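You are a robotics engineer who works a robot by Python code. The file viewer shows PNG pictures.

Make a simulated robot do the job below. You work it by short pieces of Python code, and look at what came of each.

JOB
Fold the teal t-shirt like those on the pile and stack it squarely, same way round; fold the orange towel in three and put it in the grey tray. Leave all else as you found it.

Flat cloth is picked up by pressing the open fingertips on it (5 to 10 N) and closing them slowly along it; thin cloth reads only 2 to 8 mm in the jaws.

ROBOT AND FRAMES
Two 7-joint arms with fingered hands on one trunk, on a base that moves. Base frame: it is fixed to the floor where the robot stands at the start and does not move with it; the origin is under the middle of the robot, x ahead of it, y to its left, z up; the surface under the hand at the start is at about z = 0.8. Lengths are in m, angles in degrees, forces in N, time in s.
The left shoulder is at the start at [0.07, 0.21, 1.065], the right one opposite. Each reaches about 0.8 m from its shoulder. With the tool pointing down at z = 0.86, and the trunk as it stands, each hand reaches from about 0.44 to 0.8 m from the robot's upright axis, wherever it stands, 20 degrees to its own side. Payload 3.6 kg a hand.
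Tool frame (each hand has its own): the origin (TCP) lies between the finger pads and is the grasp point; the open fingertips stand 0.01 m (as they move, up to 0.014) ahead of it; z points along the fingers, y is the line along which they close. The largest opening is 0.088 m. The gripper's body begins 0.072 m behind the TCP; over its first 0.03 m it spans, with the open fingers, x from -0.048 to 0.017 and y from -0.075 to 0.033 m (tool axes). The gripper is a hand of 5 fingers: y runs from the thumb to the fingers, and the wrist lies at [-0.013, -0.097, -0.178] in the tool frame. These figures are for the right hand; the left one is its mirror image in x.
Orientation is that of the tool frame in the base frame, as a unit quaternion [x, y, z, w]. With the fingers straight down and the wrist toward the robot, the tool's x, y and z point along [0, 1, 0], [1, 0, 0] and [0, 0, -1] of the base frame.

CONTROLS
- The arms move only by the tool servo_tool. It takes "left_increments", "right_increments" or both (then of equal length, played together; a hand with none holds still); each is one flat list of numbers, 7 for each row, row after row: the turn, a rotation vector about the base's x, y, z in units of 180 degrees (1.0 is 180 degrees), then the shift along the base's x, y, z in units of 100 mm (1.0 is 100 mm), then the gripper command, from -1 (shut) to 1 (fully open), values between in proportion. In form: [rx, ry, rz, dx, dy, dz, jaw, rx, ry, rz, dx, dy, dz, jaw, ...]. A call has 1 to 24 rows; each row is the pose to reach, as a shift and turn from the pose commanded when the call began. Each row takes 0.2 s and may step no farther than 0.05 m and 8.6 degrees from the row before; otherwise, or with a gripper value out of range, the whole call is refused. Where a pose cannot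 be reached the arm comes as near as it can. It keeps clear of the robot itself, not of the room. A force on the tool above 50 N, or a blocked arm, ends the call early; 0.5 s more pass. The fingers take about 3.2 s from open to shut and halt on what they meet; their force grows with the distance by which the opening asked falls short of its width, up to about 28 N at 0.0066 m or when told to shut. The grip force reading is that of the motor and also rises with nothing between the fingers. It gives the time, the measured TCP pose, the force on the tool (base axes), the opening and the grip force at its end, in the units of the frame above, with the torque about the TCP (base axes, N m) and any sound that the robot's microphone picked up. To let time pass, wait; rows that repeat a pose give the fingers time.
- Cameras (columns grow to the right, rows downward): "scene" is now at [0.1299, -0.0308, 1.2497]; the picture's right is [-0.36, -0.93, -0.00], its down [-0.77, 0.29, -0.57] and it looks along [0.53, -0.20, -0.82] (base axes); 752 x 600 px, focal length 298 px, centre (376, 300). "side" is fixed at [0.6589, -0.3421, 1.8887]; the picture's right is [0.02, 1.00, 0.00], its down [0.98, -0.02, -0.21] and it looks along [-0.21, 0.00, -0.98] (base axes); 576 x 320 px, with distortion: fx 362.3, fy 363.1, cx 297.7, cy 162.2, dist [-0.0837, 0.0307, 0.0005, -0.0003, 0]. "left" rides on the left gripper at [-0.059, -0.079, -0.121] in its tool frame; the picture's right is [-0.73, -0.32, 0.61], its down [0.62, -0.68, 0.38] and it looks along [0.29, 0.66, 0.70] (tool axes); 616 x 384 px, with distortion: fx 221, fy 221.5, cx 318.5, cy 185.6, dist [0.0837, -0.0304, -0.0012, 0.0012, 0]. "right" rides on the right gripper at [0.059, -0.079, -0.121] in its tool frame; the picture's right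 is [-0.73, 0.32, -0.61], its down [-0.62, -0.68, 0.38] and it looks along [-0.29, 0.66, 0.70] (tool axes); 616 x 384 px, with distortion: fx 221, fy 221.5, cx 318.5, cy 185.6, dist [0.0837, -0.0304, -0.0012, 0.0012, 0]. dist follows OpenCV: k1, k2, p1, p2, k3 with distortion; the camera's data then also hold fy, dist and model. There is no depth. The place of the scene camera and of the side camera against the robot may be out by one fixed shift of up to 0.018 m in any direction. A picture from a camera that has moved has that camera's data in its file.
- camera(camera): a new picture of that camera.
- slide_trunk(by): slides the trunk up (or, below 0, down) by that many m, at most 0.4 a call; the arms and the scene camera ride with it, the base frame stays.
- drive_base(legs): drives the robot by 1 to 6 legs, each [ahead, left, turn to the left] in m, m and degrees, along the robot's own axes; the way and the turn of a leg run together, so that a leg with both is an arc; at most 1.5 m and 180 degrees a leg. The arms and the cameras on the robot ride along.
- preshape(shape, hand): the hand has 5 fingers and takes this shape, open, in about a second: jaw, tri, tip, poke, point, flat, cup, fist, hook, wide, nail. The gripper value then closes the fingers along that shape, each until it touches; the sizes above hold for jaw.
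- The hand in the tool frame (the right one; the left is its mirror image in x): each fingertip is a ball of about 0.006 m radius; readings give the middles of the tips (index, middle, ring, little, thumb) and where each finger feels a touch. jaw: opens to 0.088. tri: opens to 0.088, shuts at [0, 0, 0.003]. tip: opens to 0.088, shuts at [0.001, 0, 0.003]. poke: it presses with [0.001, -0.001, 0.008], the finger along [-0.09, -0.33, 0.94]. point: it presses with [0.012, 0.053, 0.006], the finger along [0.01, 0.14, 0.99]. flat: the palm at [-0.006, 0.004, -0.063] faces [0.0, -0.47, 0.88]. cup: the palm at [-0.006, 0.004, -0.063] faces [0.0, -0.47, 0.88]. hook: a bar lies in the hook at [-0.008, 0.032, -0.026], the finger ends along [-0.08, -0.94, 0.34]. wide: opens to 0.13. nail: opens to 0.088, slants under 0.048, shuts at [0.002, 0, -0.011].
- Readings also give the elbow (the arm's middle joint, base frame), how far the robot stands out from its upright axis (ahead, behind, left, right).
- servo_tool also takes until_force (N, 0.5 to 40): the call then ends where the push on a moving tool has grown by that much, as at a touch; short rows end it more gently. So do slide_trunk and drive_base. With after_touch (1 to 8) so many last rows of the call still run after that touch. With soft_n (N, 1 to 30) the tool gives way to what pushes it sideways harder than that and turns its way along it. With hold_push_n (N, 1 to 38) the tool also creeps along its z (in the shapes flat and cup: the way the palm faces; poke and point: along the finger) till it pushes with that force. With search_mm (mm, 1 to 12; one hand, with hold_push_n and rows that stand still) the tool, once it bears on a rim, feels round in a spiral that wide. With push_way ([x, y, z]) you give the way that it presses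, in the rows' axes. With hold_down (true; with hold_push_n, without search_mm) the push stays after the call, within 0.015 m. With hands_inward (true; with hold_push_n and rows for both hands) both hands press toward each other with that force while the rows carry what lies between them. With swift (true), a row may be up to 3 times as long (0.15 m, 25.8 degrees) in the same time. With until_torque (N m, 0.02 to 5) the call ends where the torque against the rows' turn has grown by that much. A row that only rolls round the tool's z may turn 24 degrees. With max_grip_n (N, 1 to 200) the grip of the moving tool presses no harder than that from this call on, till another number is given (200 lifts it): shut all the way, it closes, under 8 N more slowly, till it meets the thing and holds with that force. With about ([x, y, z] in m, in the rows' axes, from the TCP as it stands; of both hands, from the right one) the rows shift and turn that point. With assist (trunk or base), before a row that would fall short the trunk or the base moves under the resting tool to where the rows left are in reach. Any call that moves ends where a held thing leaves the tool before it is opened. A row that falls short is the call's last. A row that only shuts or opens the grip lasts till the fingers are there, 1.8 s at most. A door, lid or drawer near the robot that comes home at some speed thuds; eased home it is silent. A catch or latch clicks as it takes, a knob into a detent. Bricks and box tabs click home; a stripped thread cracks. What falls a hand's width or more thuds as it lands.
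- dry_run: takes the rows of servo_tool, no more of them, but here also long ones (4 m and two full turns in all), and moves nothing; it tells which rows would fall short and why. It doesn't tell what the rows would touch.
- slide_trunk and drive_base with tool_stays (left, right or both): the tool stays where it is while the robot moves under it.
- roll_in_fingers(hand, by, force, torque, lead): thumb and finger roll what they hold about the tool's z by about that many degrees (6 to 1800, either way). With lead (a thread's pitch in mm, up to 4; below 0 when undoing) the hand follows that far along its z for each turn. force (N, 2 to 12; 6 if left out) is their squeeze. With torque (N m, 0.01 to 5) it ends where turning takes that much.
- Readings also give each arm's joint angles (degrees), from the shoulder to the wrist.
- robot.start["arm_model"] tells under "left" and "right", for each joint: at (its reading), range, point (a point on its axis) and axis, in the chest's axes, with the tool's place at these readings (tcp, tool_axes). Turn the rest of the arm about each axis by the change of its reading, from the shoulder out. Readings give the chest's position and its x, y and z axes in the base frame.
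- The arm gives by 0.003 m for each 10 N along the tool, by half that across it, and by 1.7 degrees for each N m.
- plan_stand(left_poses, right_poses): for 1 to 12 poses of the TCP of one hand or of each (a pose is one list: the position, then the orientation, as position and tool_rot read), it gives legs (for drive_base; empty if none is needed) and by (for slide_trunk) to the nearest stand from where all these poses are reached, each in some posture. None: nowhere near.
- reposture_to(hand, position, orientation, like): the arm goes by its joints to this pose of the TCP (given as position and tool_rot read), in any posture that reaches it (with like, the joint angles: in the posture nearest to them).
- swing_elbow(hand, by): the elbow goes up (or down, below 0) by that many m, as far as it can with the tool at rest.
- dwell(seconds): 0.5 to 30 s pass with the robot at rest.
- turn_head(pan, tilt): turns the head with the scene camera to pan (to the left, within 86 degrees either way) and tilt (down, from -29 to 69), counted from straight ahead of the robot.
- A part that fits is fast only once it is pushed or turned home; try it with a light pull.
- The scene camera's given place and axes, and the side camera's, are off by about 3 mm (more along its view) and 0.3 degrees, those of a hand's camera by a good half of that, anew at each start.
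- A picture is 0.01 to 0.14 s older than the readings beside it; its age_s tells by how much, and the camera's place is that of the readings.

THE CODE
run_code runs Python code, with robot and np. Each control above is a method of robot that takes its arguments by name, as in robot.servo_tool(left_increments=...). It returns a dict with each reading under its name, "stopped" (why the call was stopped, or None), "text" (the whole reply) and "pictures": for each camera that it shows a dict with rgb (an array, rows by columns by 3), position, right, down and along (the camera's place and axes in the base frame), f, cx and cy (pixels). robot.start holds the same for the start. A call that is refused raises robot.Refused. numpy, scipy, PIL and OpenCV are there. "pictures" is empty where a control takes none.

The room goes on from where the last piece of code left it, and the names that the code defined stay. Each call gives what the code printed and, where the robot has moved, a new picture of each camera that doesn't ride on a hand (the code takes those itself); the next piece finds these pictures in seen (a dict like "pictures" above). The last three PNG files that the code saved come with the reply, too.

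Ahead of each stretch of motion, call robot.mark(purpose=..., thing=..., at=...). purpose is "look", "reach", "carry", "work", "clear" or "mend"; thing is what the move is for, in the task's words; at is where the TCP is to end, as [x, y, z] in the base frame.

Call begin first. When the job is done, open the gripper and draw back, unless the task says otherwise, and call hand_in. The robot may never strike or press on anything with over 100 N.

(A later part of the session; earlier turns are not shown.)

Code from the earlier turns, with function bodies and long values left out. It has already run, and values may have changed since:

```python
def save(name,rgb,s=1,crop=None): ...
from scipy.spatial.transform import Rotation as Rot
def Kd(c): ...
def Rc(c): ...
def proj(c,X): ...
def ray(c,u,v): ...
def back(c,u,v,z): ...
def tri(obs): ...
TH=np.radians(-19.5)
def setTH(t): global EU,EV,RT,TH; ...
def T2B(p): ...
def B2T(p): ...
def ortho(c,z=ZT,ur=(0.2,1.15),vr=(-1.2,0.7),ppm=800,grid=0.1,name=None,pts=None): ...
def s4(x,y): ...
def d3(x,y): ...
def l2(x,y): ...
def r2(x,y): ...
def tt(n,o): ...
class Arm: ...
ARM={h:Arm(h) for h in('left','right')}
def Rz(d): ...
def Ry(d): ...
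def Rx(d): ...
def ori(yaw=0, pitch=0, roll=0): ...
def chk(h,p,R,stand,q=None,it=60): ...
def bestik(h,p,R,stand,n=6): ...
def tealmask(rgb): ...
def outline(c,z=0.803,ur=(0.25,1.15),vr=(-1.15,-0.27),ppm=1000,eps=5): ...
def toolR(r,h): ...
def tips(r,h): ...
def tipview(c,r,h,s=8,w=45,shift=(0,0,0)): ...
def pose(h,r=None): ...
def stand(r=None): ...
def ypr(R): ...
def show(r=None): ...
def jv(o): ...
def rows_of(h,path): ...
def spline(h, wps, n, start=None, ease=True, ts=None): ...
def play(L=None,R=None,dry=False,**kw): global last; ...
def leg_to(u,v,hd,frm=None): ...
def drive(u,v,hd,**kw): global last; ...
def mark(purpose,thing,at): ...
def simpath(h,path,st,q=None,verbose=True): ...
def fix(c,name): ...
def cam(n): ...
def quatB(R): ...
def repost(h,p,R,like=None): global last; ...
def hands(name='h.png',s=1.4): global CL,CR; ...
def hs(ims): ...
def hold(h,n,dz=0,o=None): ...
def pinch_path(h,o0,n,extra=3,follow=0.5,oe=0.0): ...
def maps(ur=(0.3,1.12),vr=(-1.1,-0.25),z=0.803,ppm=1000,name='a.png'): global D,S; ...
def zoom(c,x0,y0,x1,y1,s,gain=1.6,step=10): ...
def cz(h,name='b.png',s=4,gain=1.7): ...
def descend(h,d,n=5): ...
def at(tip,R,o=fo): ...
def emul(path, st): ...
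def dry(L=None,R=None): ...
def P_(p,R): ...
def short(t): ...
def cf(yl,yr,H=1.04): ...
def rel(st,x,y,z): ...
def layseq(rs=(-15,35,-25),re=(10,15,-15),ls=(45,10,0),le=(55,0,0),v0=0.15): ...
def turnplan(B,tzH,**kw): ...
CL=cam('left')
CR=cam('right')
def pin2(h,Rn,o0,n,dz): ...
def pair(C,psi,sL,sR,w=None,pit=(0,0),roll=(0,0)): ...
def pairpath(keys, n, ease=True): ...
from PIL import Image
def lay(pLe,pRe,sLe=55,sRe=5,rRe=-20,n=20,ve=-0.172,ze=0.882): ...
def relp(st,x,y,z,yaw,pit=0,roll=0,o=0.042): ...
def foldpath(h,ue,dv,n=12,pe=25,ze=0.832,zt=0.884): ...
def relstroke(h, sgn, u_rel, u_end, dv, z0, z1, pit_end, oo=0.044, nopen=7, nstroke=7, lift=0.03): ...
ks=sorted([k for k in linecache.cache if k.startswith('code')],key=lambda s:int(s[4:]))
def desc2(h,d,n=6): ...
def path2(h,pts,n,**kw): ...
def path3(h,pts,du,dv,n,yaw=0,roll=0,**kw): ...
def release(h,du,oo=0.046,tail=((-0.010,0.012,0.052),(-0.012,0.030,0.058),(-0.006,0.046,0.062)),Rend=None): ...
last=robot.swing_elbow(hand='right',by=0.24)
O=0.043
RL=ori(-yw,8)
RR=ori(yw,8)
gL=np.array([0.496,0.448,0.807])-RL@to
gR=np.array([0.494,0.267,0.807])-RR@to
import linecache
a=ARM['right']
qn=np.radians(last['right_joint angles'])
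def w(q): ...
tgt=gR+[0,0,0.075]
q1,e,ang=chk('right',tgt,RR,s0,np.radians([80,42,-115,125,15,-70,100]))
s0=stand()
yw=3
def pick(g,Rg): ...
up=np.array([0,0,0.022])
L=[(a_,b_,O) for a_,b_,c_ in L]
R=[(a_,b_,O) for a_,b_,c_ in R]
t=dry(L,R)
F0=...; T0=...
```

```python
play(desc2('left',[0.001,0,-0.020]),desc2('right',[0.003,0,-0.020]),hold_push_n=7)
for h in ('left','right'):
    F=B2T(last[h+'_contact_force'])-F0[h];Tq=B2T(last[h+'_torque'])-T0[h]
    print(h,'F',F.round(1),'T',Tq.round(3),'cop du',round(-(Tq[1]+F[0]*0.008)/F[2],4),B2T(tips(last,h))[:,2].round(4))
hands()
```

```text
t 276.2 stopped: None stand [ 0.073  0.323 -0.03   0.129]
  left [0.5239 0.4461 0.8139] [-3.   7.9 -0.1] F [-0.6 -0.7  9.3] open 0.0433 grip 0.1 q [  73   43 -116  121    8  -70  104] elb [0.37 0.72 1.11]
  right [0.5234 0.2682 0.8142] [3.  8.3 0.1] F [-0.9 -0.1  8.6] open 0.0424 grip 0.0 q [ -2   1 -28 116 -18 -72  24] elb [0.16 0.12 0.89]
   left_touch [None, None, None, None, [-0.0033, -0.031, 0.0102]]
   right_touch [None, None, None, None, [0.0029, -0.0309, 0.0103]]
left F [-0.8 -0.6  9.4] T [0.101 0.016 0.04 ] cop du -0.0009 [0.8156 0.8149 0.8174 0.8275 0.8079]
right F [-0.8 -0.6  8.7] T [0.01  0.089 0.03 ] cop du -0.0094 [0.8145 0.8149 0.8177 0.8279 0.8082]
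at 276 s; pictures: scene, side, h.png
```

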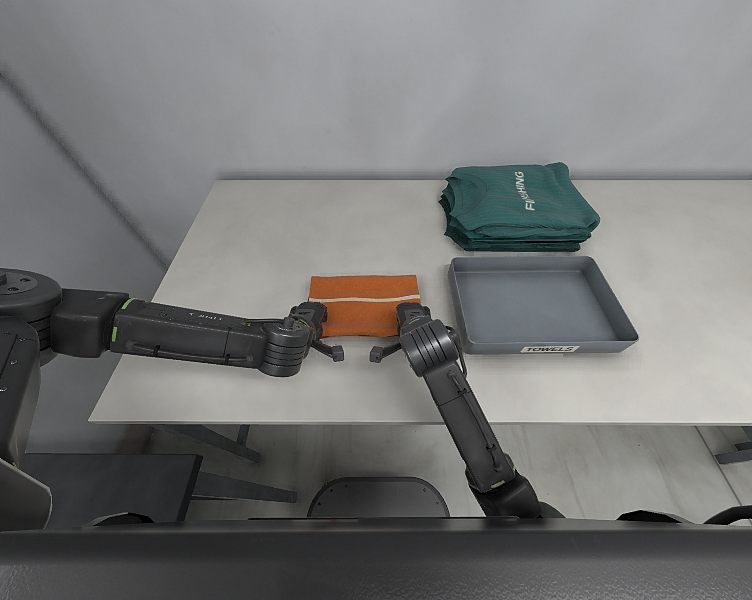

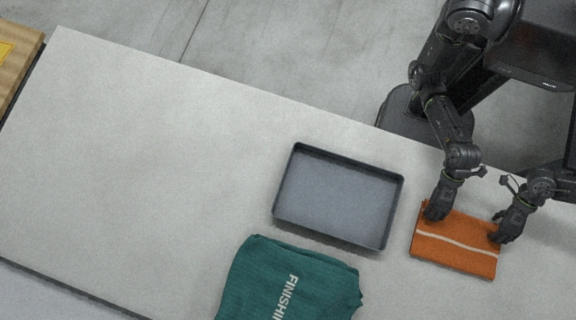

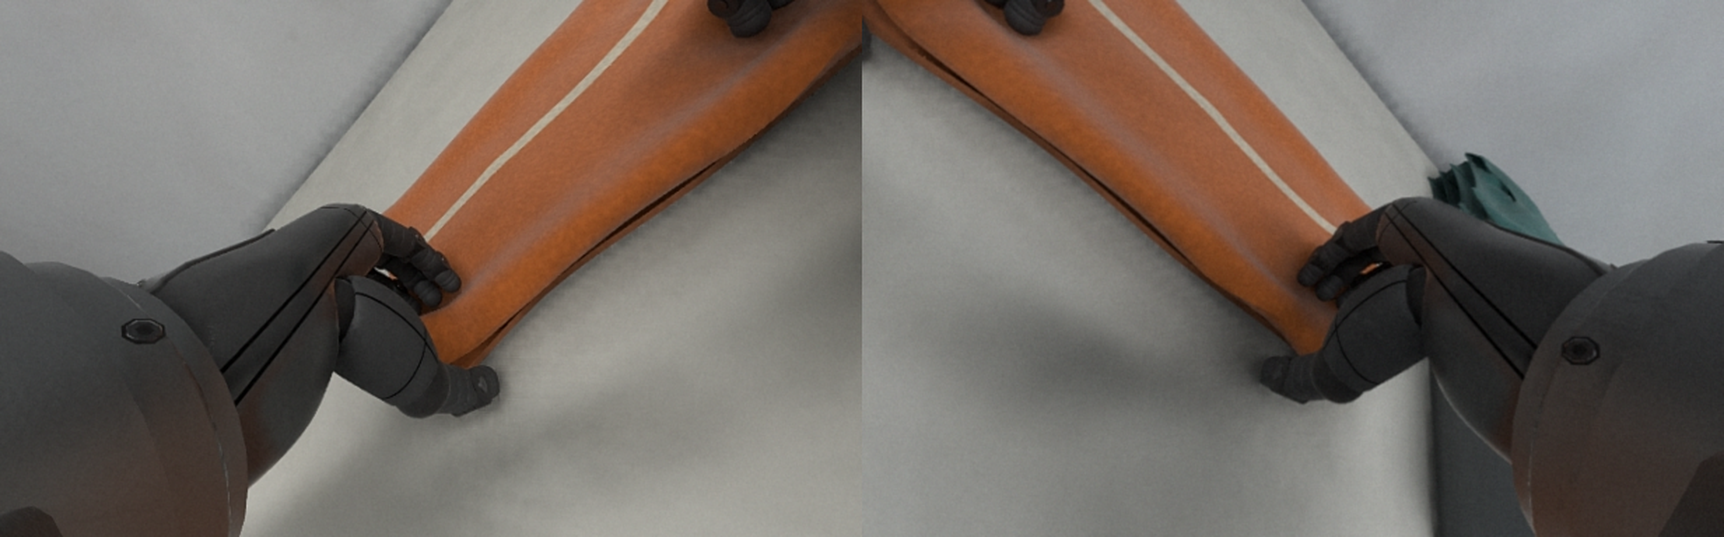

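```python
def pinch3(h,yaw,o0,n,p0,p1,follow):
    out=[]
    for i,(p,R,o) in enumerate(pinch_path(h,o0,n,3,follow)):
        f=min(1,(i+0.5)/(0.72*n))
        out.append((p,ori(yaw,p0+(p1-p0)*f**1.4),o))
    return out
L=pinch3('left',-3,O,11,8,13.5,-0.3);R=pinch3('right',3,O,11,8.3,13.5,-0.3)
t=dry(L,R);print(t)
if 'every row is in reach' in t:
    play(L,R,hold_push_n=7,max_grip_n=20);hands()
    Image.fromarray(hs([cz('left',None),cz('right',None)])).save('b.png')
```

```text
every row is in reach
t 279.7 stopped: None stand [ 0.073  0.323 -0.03   0.129]
  left [0.5138 0.4457 0.8138] [-3.  14.1  0.1] F [ 2.2 -0.6  9.7] open 0.0086 grip 20.0 q [  69   44 -117  124   -2  -75  108] elb [0.36 0.73 1.1 ]
  right [0.5134 0.2678 0.814 ] [ 3.3 13.7 -0.3] F [ 2.9  1.7 10. ] open 0.0091 grip 19.9 q [ -7   3 -29 119 -23 -66  27] elb [0.13 0.11 0.89]
at 280 s; pictures: scene, side, h.png, b.png
```

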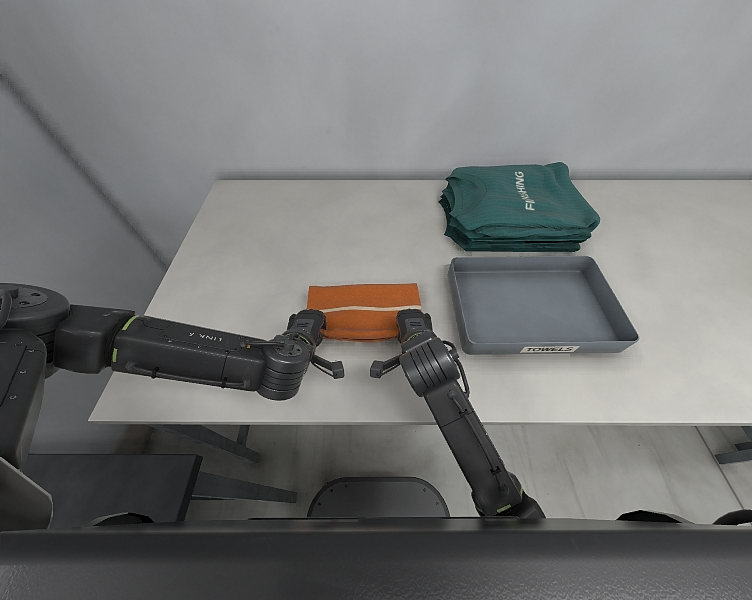

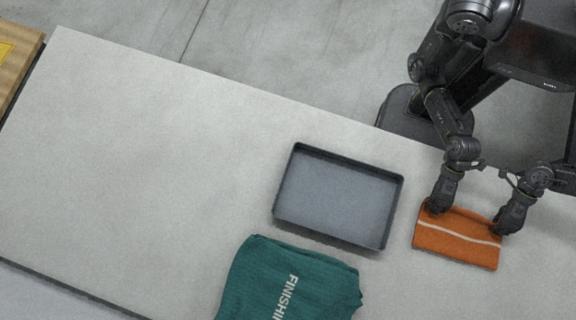

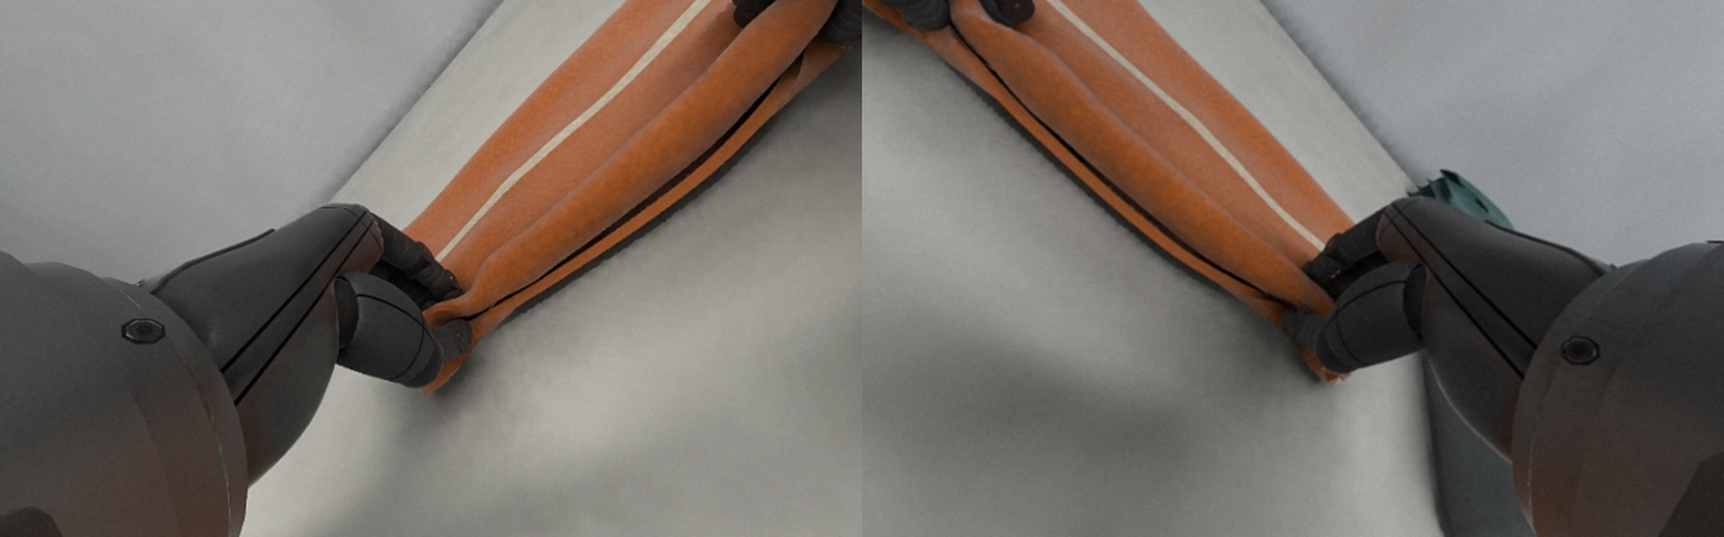

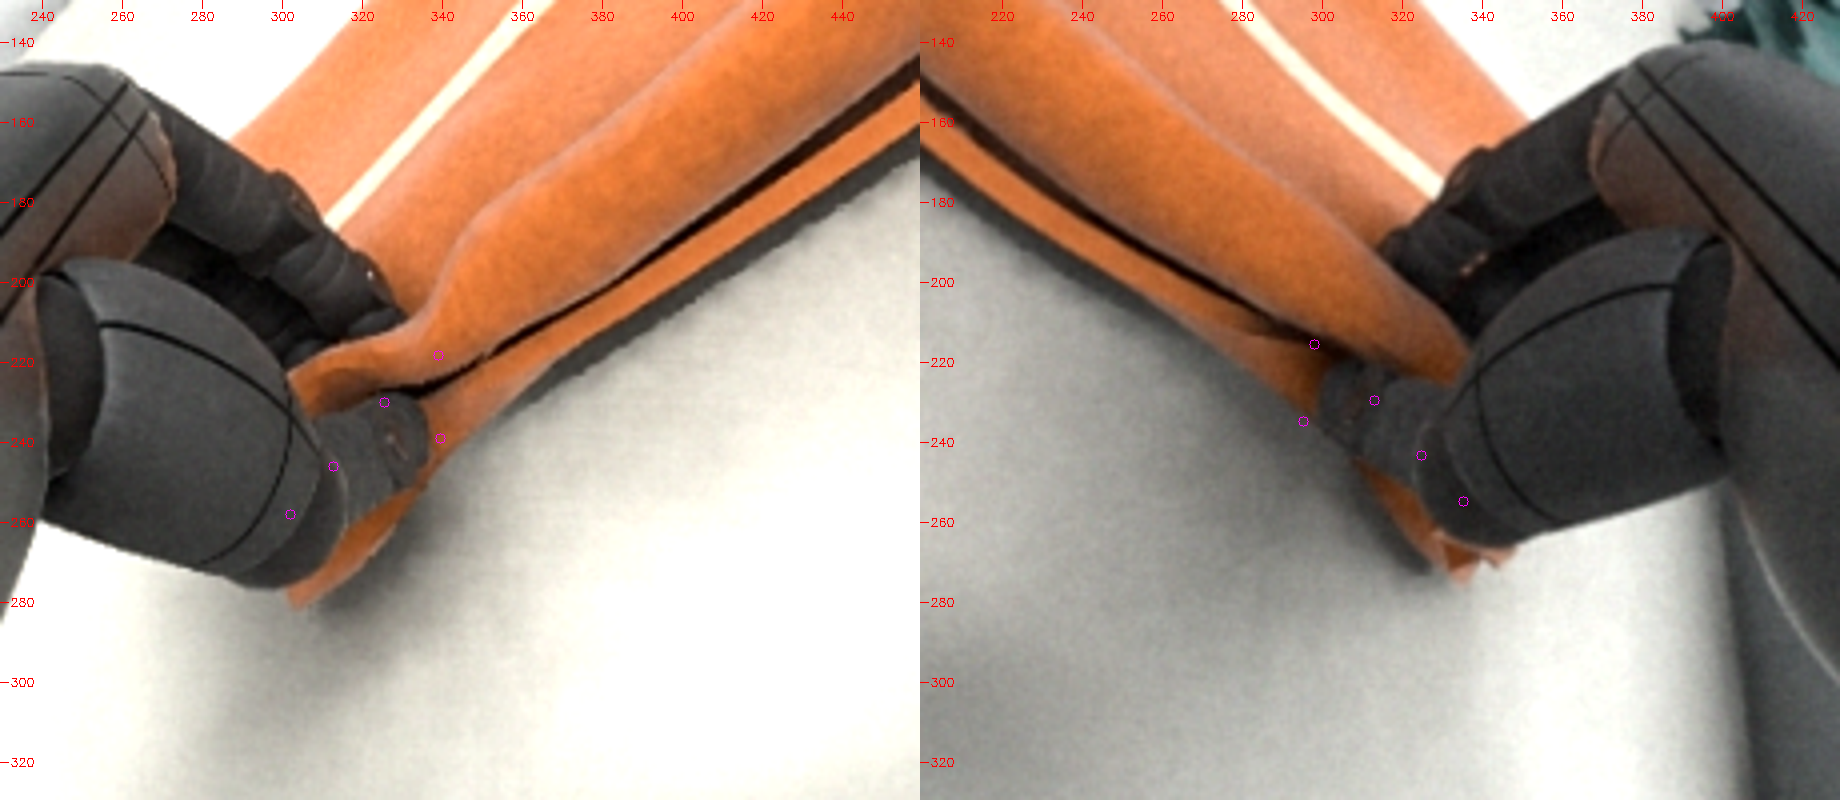

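```python
mark('carry','orange towel',[0.635,0.069,0.835])
def lift_(h,yaw):
    p,R=pose(h)
    return spline(h,[(p+[0.006,0,0.025],ori(yaw,11),0.0),(p+[0.026,0,0.053],ori(yaw,8),0.0)],5)
L=lift_('left',-3);R=lift_('right',3)
t=dry(L,R);print(t)
if 'every row is in reach' in t:
    play(L,R);hands()
    Image.fromarray(hs([cz('left',None),cz('right',None)])).save('b.png')
```

```text
every row is in reach
t 281.4 stopped: None stand [ 0.073  0.323 -0.03   0.129]
  left [0.5389 0.4465 0.8626] [-3.2  7.5  0.1] F [-0.5 -0.3 -0.3] open 0.0064 grip 19.4 q [  79   46 -113  125   17  -71   99] elb [0.37 0.73 1.14]
  right [0.5386 0.268  0.8629] [2.7 7.4 0.2] F [ 0.3  1.4 -0.7] open 0.0073 grip 20.0 q [  2  -5 -24 120 -18 -81  16] elb [0.18 0.15 0.89]
at 282 s; pictures: scene, side, h.png, b.png
```

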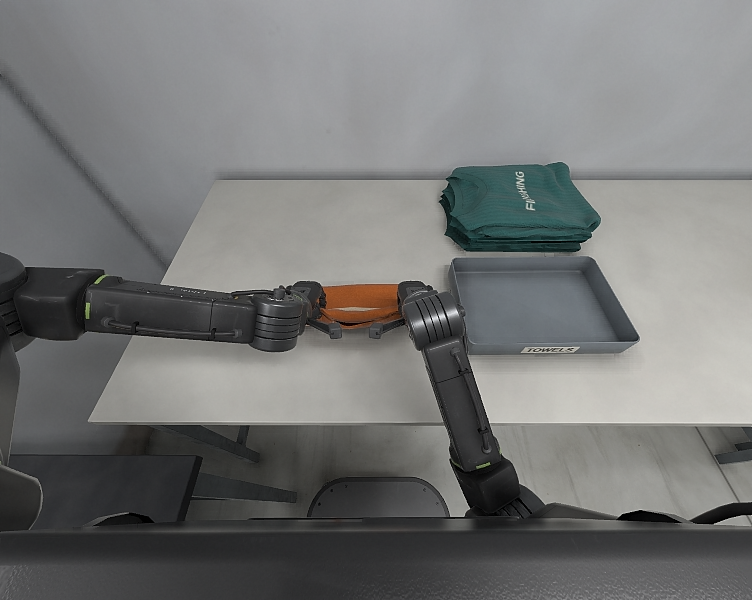

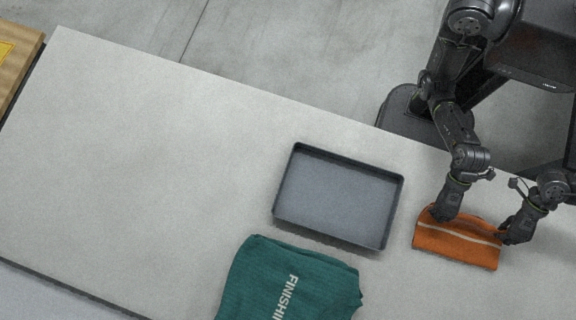

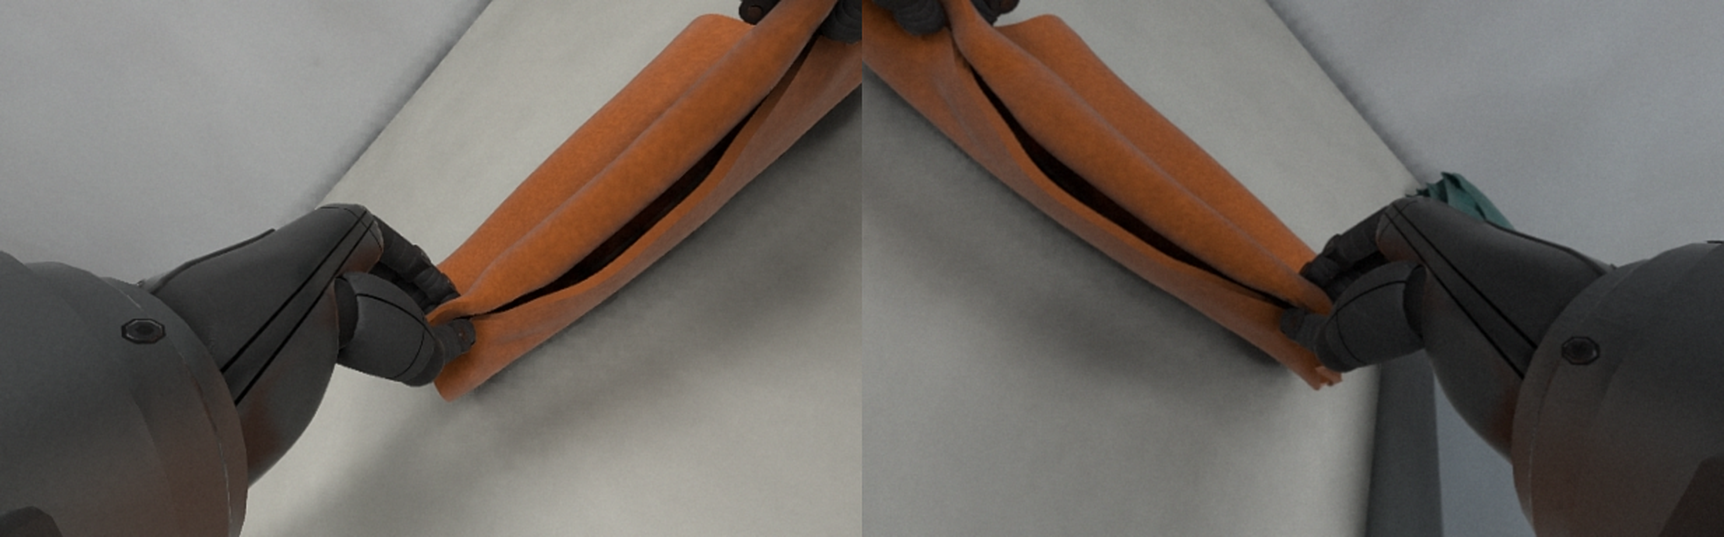

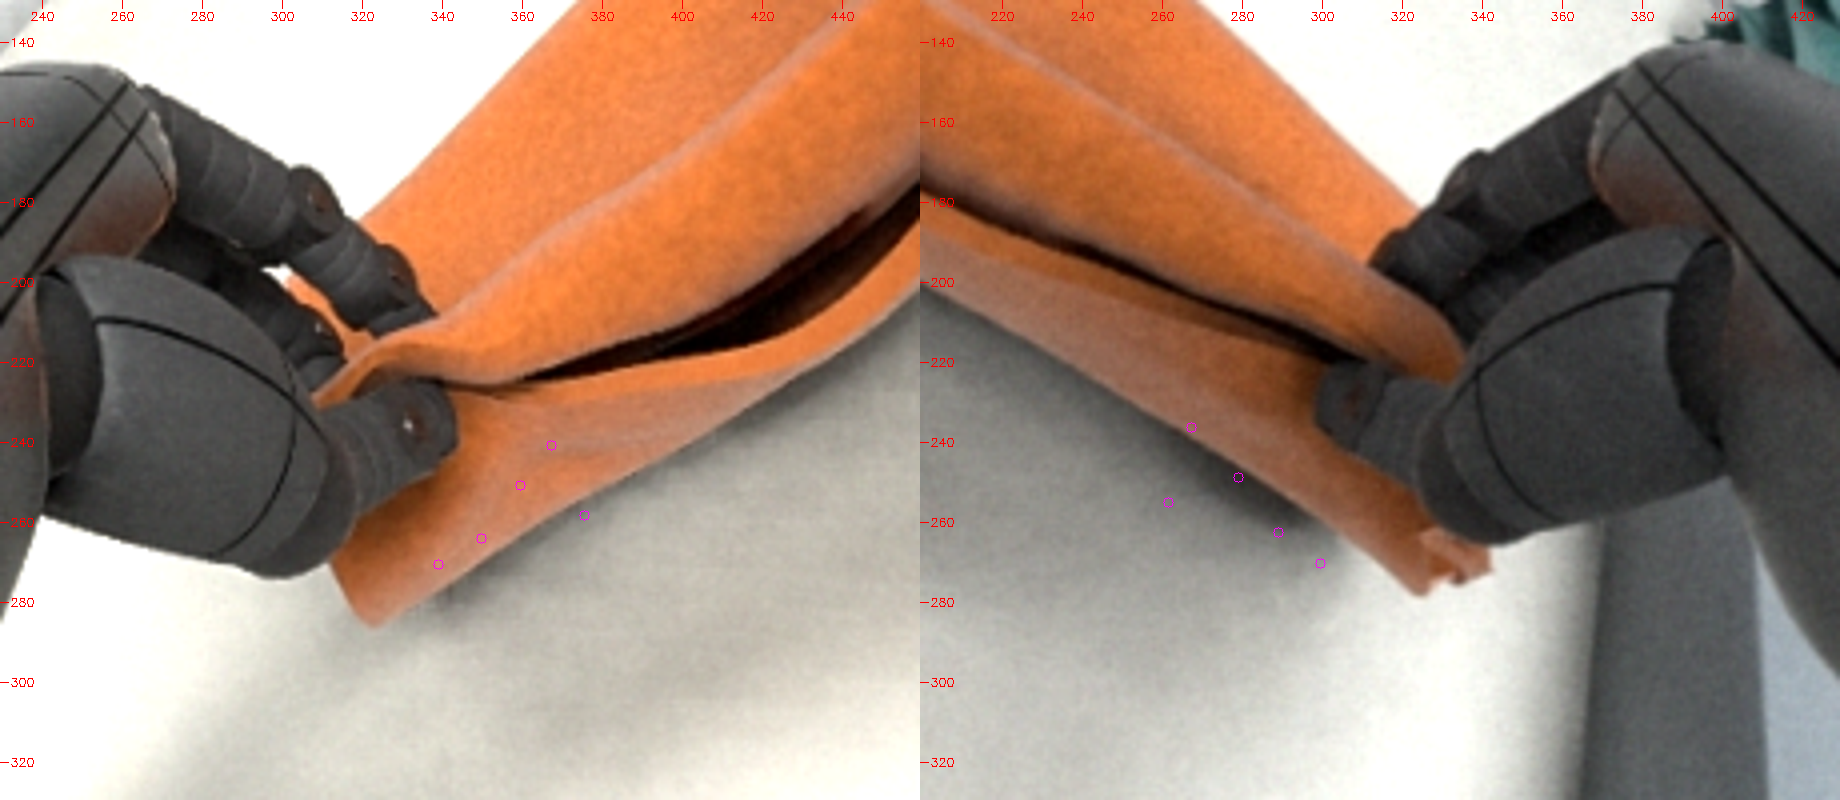

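```python
last=robot.slide_trunk(by=0.17);show();hands()
S=cam('scene');D=cam('side')
Image.fromarray(hs([zoom(S,290,260,450,380,6),zoom(D,400,160,560,290,6)]).astype(np.uint8)).save('z.png')
```

```text
t 284.5 stopped: None stand [ 0.073  0.323 -0.03   0.299]
  left [0.539  0.447  1.0317] [-3.1  7.5 -0. ] F [-0.2  0.2 -0.7] open 0.004 grip 19.8 q [  79   46 -113  125   17  -71   99] elb [0.37 0.73 1.31]
  right [0.5396 0.2676 1.0314] [2.7 7.4 0.1] F [-0.1  0.4 -1. ] open 0.005 grip 20.0 q [  2  -5 -24 120 -18 -81  16] elb [0.18 0.15 1.06]
at 286 s; pictures: scene, side, h.png, z.png
```

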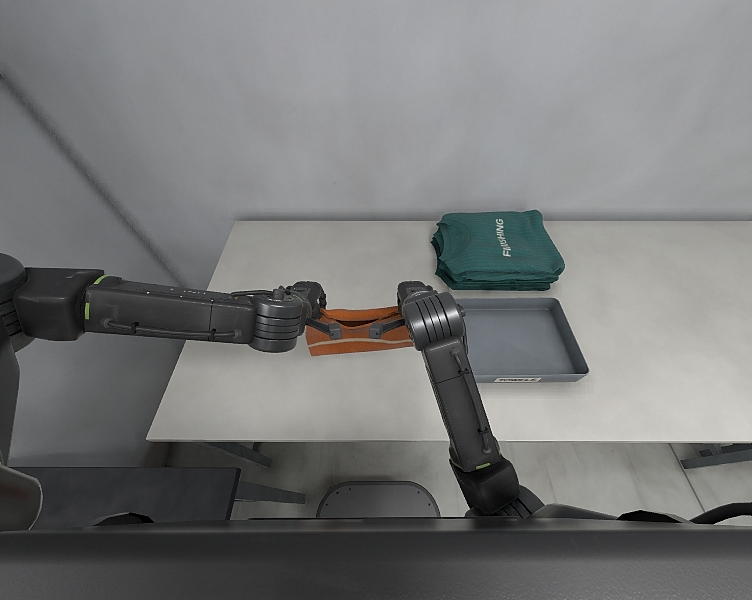

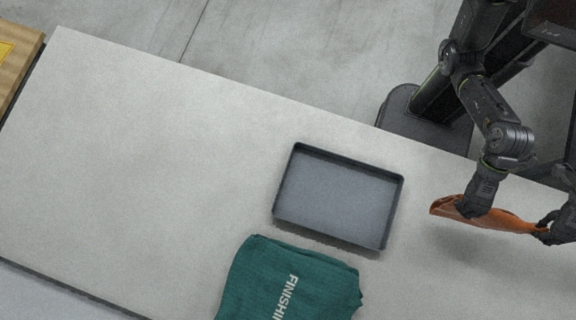

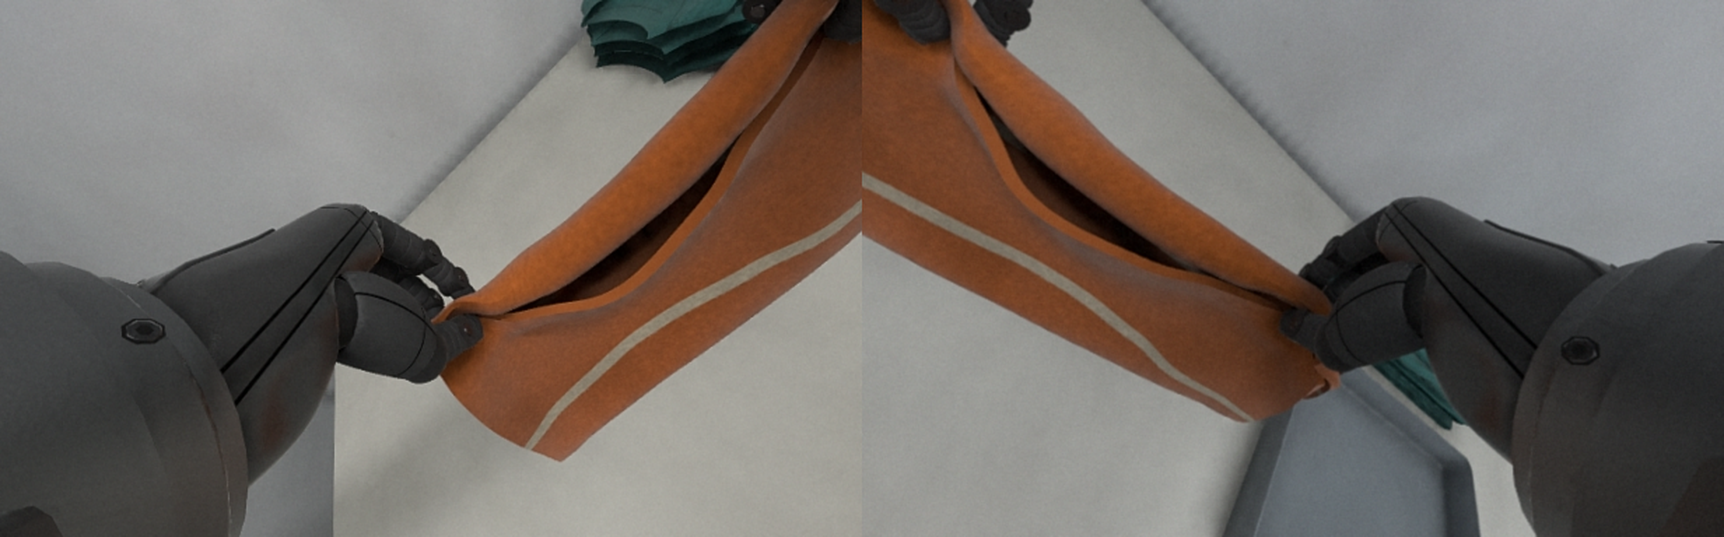

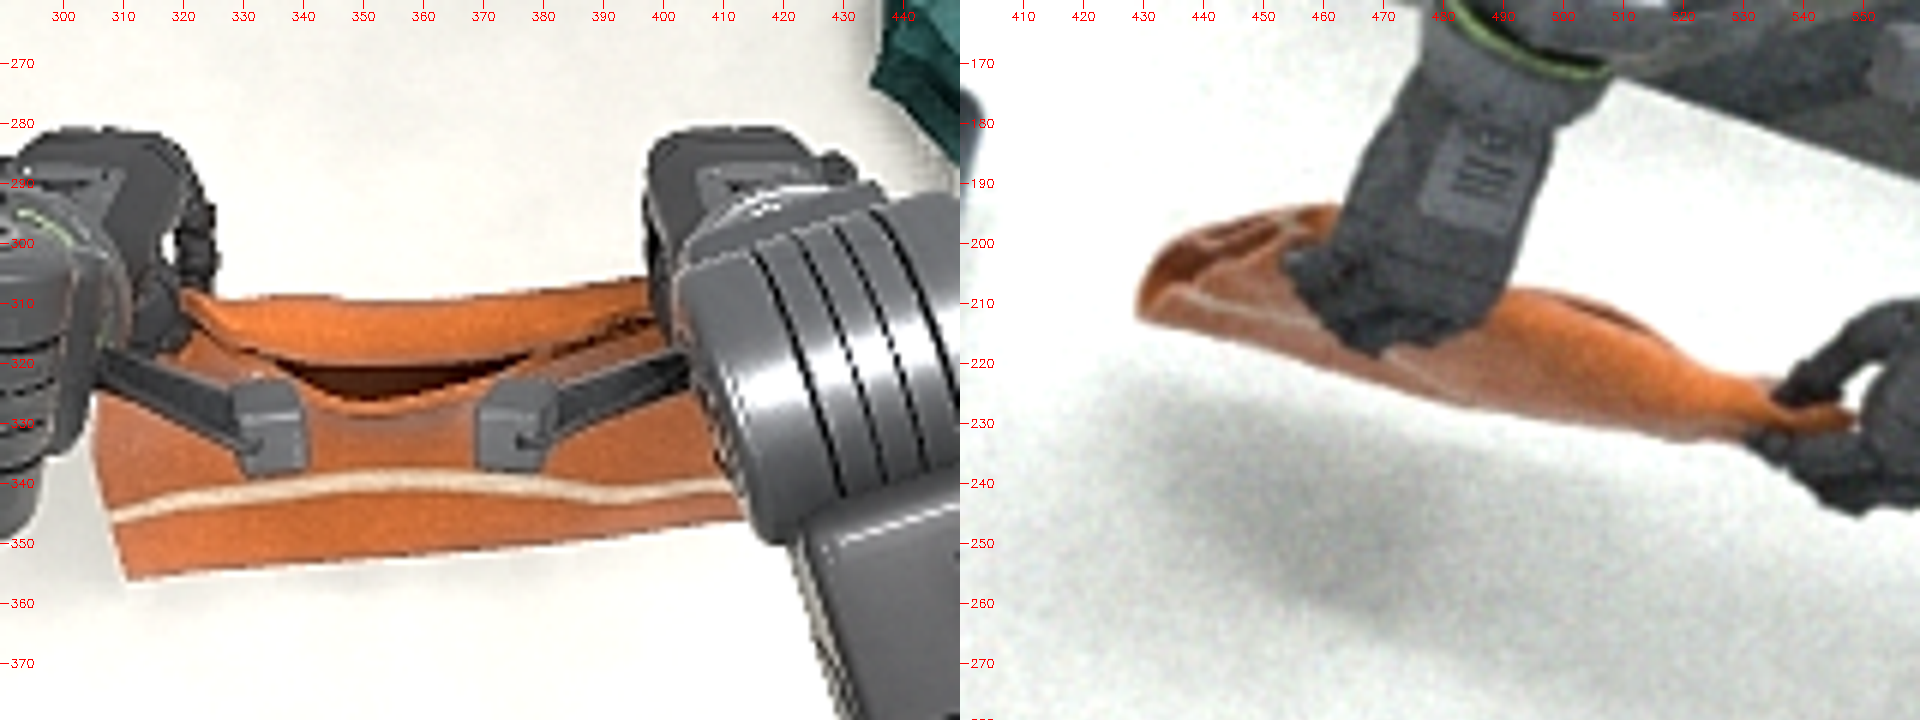

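```python
X,e=tri([(S,310.5,356),(CL,402,329)]);X=B2T(X);print('bottom left',X.round(4),e)
tt('stripe left',[(S,308,345.5),(CL,378,320)])
for z in (0.87,0.88,0.89):print(z,B2T(back(D,429,211,z)).round(3))
if X[2]>0.868:
    cv=(pose('left')[0][1]+pose('right')[0][1])/2
    drive(0.075,stand()[1]+(-0.021-cv),0.0);hands()
    S=cam('scene');D=cam('side')
    Image.fromarray(hs([zoom(S,270,260,470,400,5),zoom(D,260,120,420,270,5)]).astype(np.uint8)).save('z.png')
```

```text
bottom left [0.5036 0.4801 0.8978] [np.float64(0.0005848836923341652), np.float64(0.0005848836923344578)]
stripe left [0.5024 0.4747 0.9546] [0.0001 0.0001]
0.87 [0.548 0.236 0.87 ]
0.88 [0.55  0.233 0.88 ]
0.89 [0.552 0.23  0.89 ]
t 288.8 stopped: None stand [ 0.076 -0.061 -0.43   0.299]
  left [0.541  0.0614 1.0327] [-3.6  7.5  0.2] F [-0.5 -0.5 -0.9] open 0.004 grip 19.7 q [  79   46 -113  125   17  -71   99] elb [0.38 0.35 1.31]
  right [ 0.54   -0.1173  1.0325] [2.3 7.5 0.2] F [ 0.4  0.5 -0.6] open 0.005 grip 19.7 q [  2  -5 -24 120 -18 -81  16] elb [ 0.18 -0.23  1.06]
at 289 s; pictures: scene, side, h.png, z.png
```

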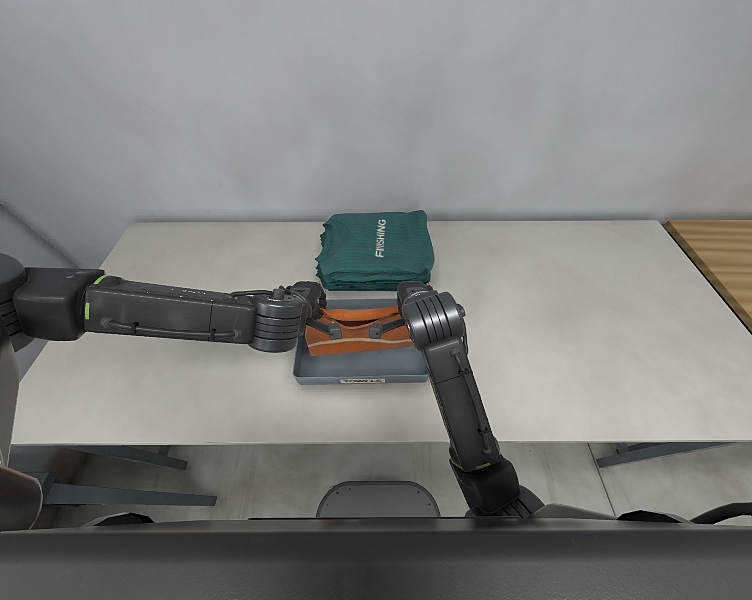

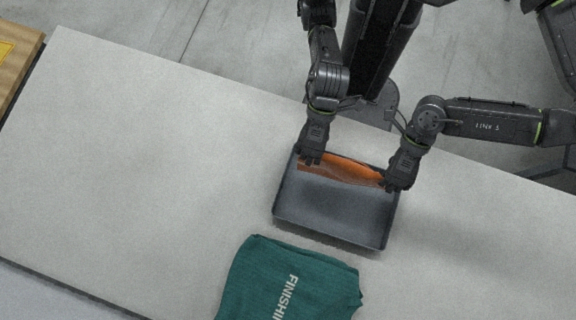

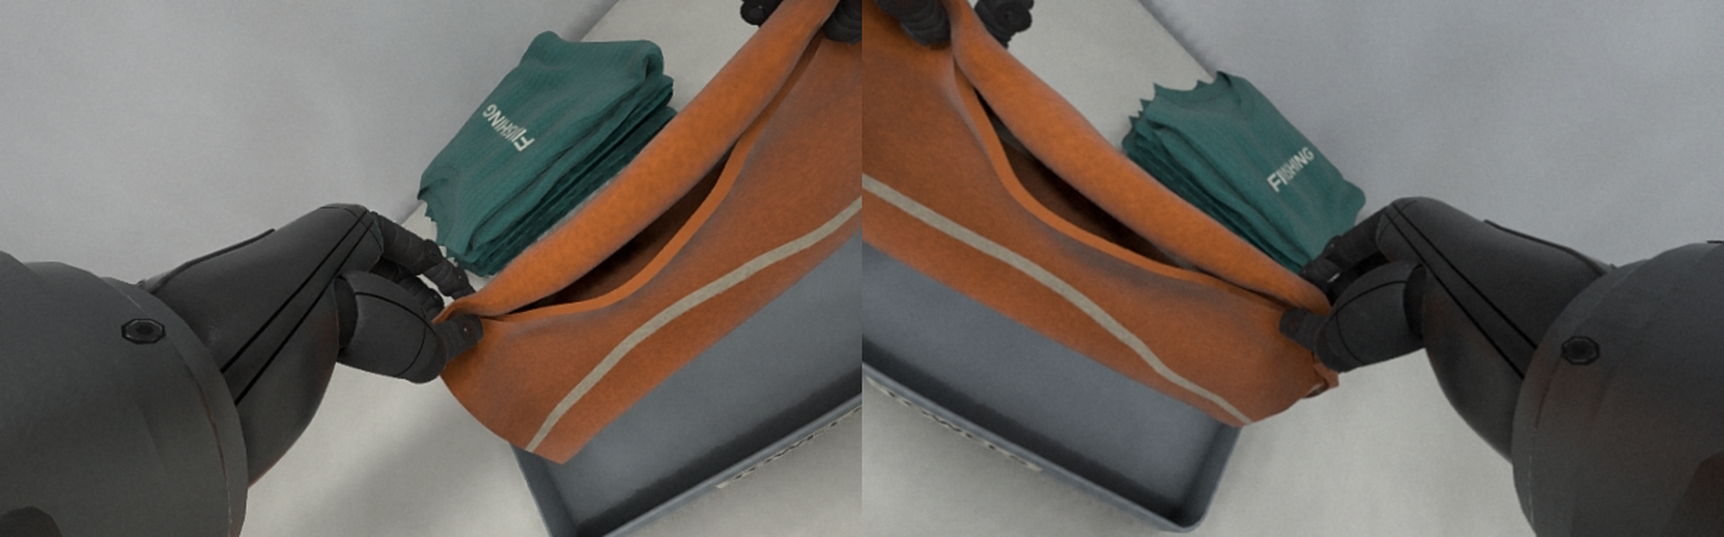

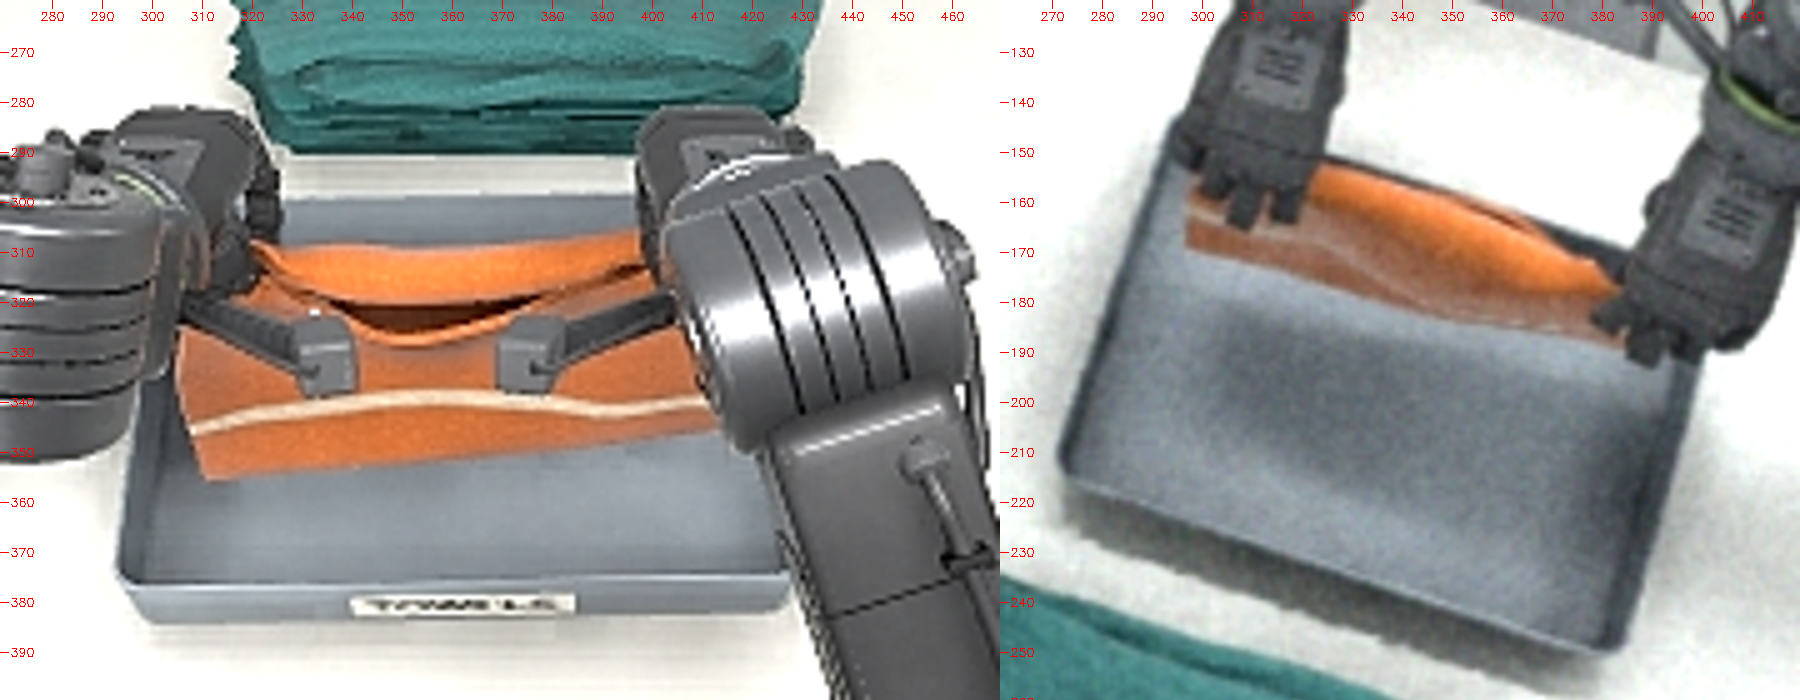

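```python
def layp(h,pts,v,yaw,n=16):
    p,R=pose(h)
    return spline(h,[(np.array([u,p[1]+(v-p[1])*g,z]),ori(yaw,pt),0.0) for u,z,pt,g in pts],n,ts=[0,0.26,0.42,0.58,0.79,1])
for pk in (1.0,0.6,0.3):
    pl_=[(0.545,0.978,-3*pk,0.8),(0.545,0.946,-10*pk,1),(0.562,0.915,-14,1),(0.598,0.873,-16,1),(0.634,0.836,-16,1)]
    pr_=[(0.524,0.980,0,0.8),(0.517,0.950,-8*pk,1),(0.543,0.918,-13*(0.5+pk/2),1),(0.590,0.875,-16,1),(0.634,0.836,-16,1)]
    L=layp('left',pl_,0.0685,-3);R=layp('right',pr_,-0.110,3)
    t=dry(L,R);print(pk,short(t))
    if 'every row is in reach' in t:break
print([round(float(np.linalg.norm(a_[0]-b_[0])),4) for a_,b_ in zip(L,R)])
```

```text
1.0 right  row 6, 7, 8, 9 (row 6: the arm would meet the robot's body
0.6 every row is in reach
[0.1787, 0.1789, 0.1791, 0.1795, 0.1799, 0.1804, 0.1807, 0.1802, 0.1796, 0.1792, 0.1789, 0.1787, 0.1786, 0.1785, 0.1785, 0.1785]
at 289 s; pictures: scene, side
```

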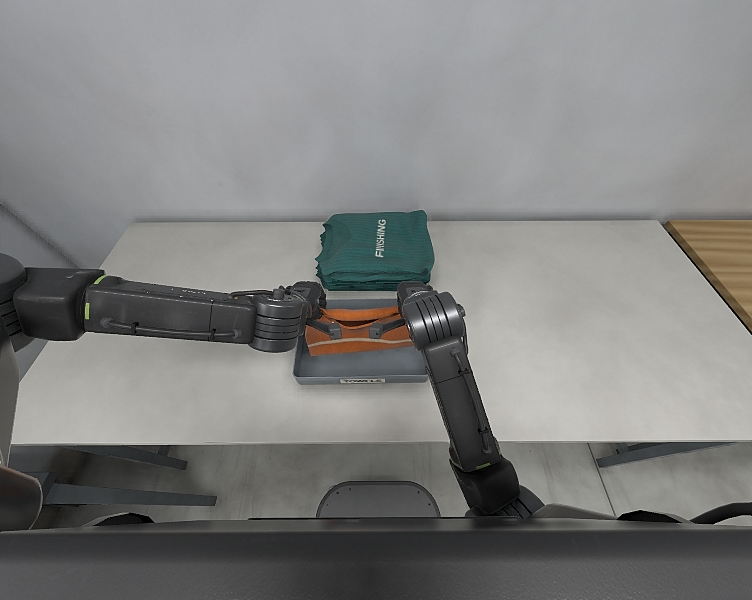

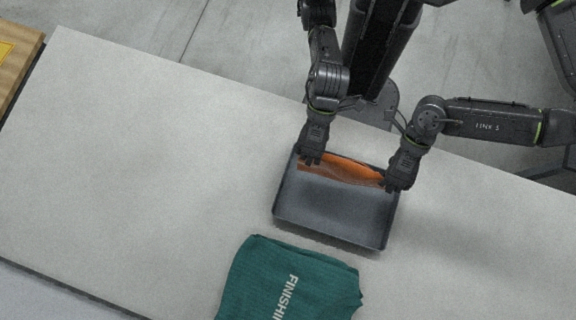

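```python
L=[(a_+[0,-0.0012*min(1,(i+1)/4),0],b_,c_) for i,(a_,b_,c_) in enumerate(L)];R=[(a_+[0,0.0012*min(1,(i+1)/4),0],b_,c_) for i,(a_,b_,c_) in enumerate(R)]
LT,RT=L,R
print([l[0].round(3).tolist() for l in R[5:9]])
play(LT[:7],RT[:7]);hands()
S=cam('scene');D=cam('side')
Image.fromarray(hs([zoom(S,270,260,470,400,5),zoom(D,260,120,420,270,5)]).astype(np.uint8)).save('z.png')
```

```text
[[0.519, -0.109, 0.963], [0.517, -0.109, 0.949], [0.526, -0.109, 0.934], [0.542, -0.109, 0.919]]
Traceback (most recent call last):
  File "code10", line 42, in play
    if L is not None:a['left_increments']=rows_of('left',L)
                                          ~~~~~~~^^^^^^^^^^
  File "code10", line 24, in rows_of
    p0,R0=pose(h);out=[]
          ~~~~^^^
  File "code10", line 8, in pose
    return B2T(r[h+'_position']),RT.T@toolR(r,h)
           ~~~^^^^^^^^^^^^^^^^^^
  File "code3", line 12, in B2T
    def B2T(p): return np.asarray(p,float)@RT
                       ~~~~~~~~~~~~~~~~~~~^~~
ValueError: setting an array element with a sequence. The requested array has an inhomogeneous shape after 2 dimensions. The detected shape was (16, 3) + inhomogeneous part.
at 289 s; pictures: none, as the robot has not moved
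```

```python
PL_,PR_=L,R
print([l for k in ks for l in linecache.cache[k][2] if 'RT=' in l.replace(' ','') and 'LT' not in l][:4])
RT=Rot.from_euler('z',TH).as_matrix()
show()
```

```text
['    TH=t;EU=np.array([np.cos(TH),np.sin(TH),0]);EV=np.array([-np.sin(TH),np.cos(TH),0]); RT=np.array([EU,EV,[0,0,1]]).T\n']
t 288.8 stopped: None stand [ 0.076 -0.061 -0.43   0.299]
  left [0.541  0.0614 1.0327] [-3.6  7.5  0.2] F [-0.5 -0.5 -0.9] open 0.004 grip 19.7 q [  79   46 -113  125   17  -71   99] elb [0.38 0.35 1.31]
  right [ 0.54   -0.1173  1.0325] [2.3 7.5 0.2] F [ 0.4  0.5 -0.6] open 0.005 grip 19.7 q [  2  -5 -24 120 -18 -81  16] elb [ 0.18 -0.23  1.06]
at 289 s; pictures: none, as the robot has not moved
```

```python
play(PL_[:7],PR_[:7]);hands()
S=cam('scene');D=cam('side')
Image.fromarray(hs([zoom(S,270,260,470,400,5),zoom(D,260,120,420,270,5)]).astype(np.uint8)).save('z.png')
```

```text
t 291.1 stopped: None stand [ 0.076 -0.061 -0.43   0.299]
  left [0.5449 0.0684 0.9454] [-3.  -6.1 -0.3] F [-0.3  0.2 -0.1] open 0.0034 grip 19.8 q [  74   40 -115  108   29  -58   93] elb [0.39 0.32 1.28]
  right [ 0.5163 -0.1079  0.9488] [ 3.2 -5.   0.2] F [-0.2 -0.3 -0.6] open 0.0046 grip 20.1 q [  1  -3 -25 109 -14 -81  20] elb [ 0.18 -0.24  1.06]
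at 291 s; pictures: scene, side, h.png, z.png
```

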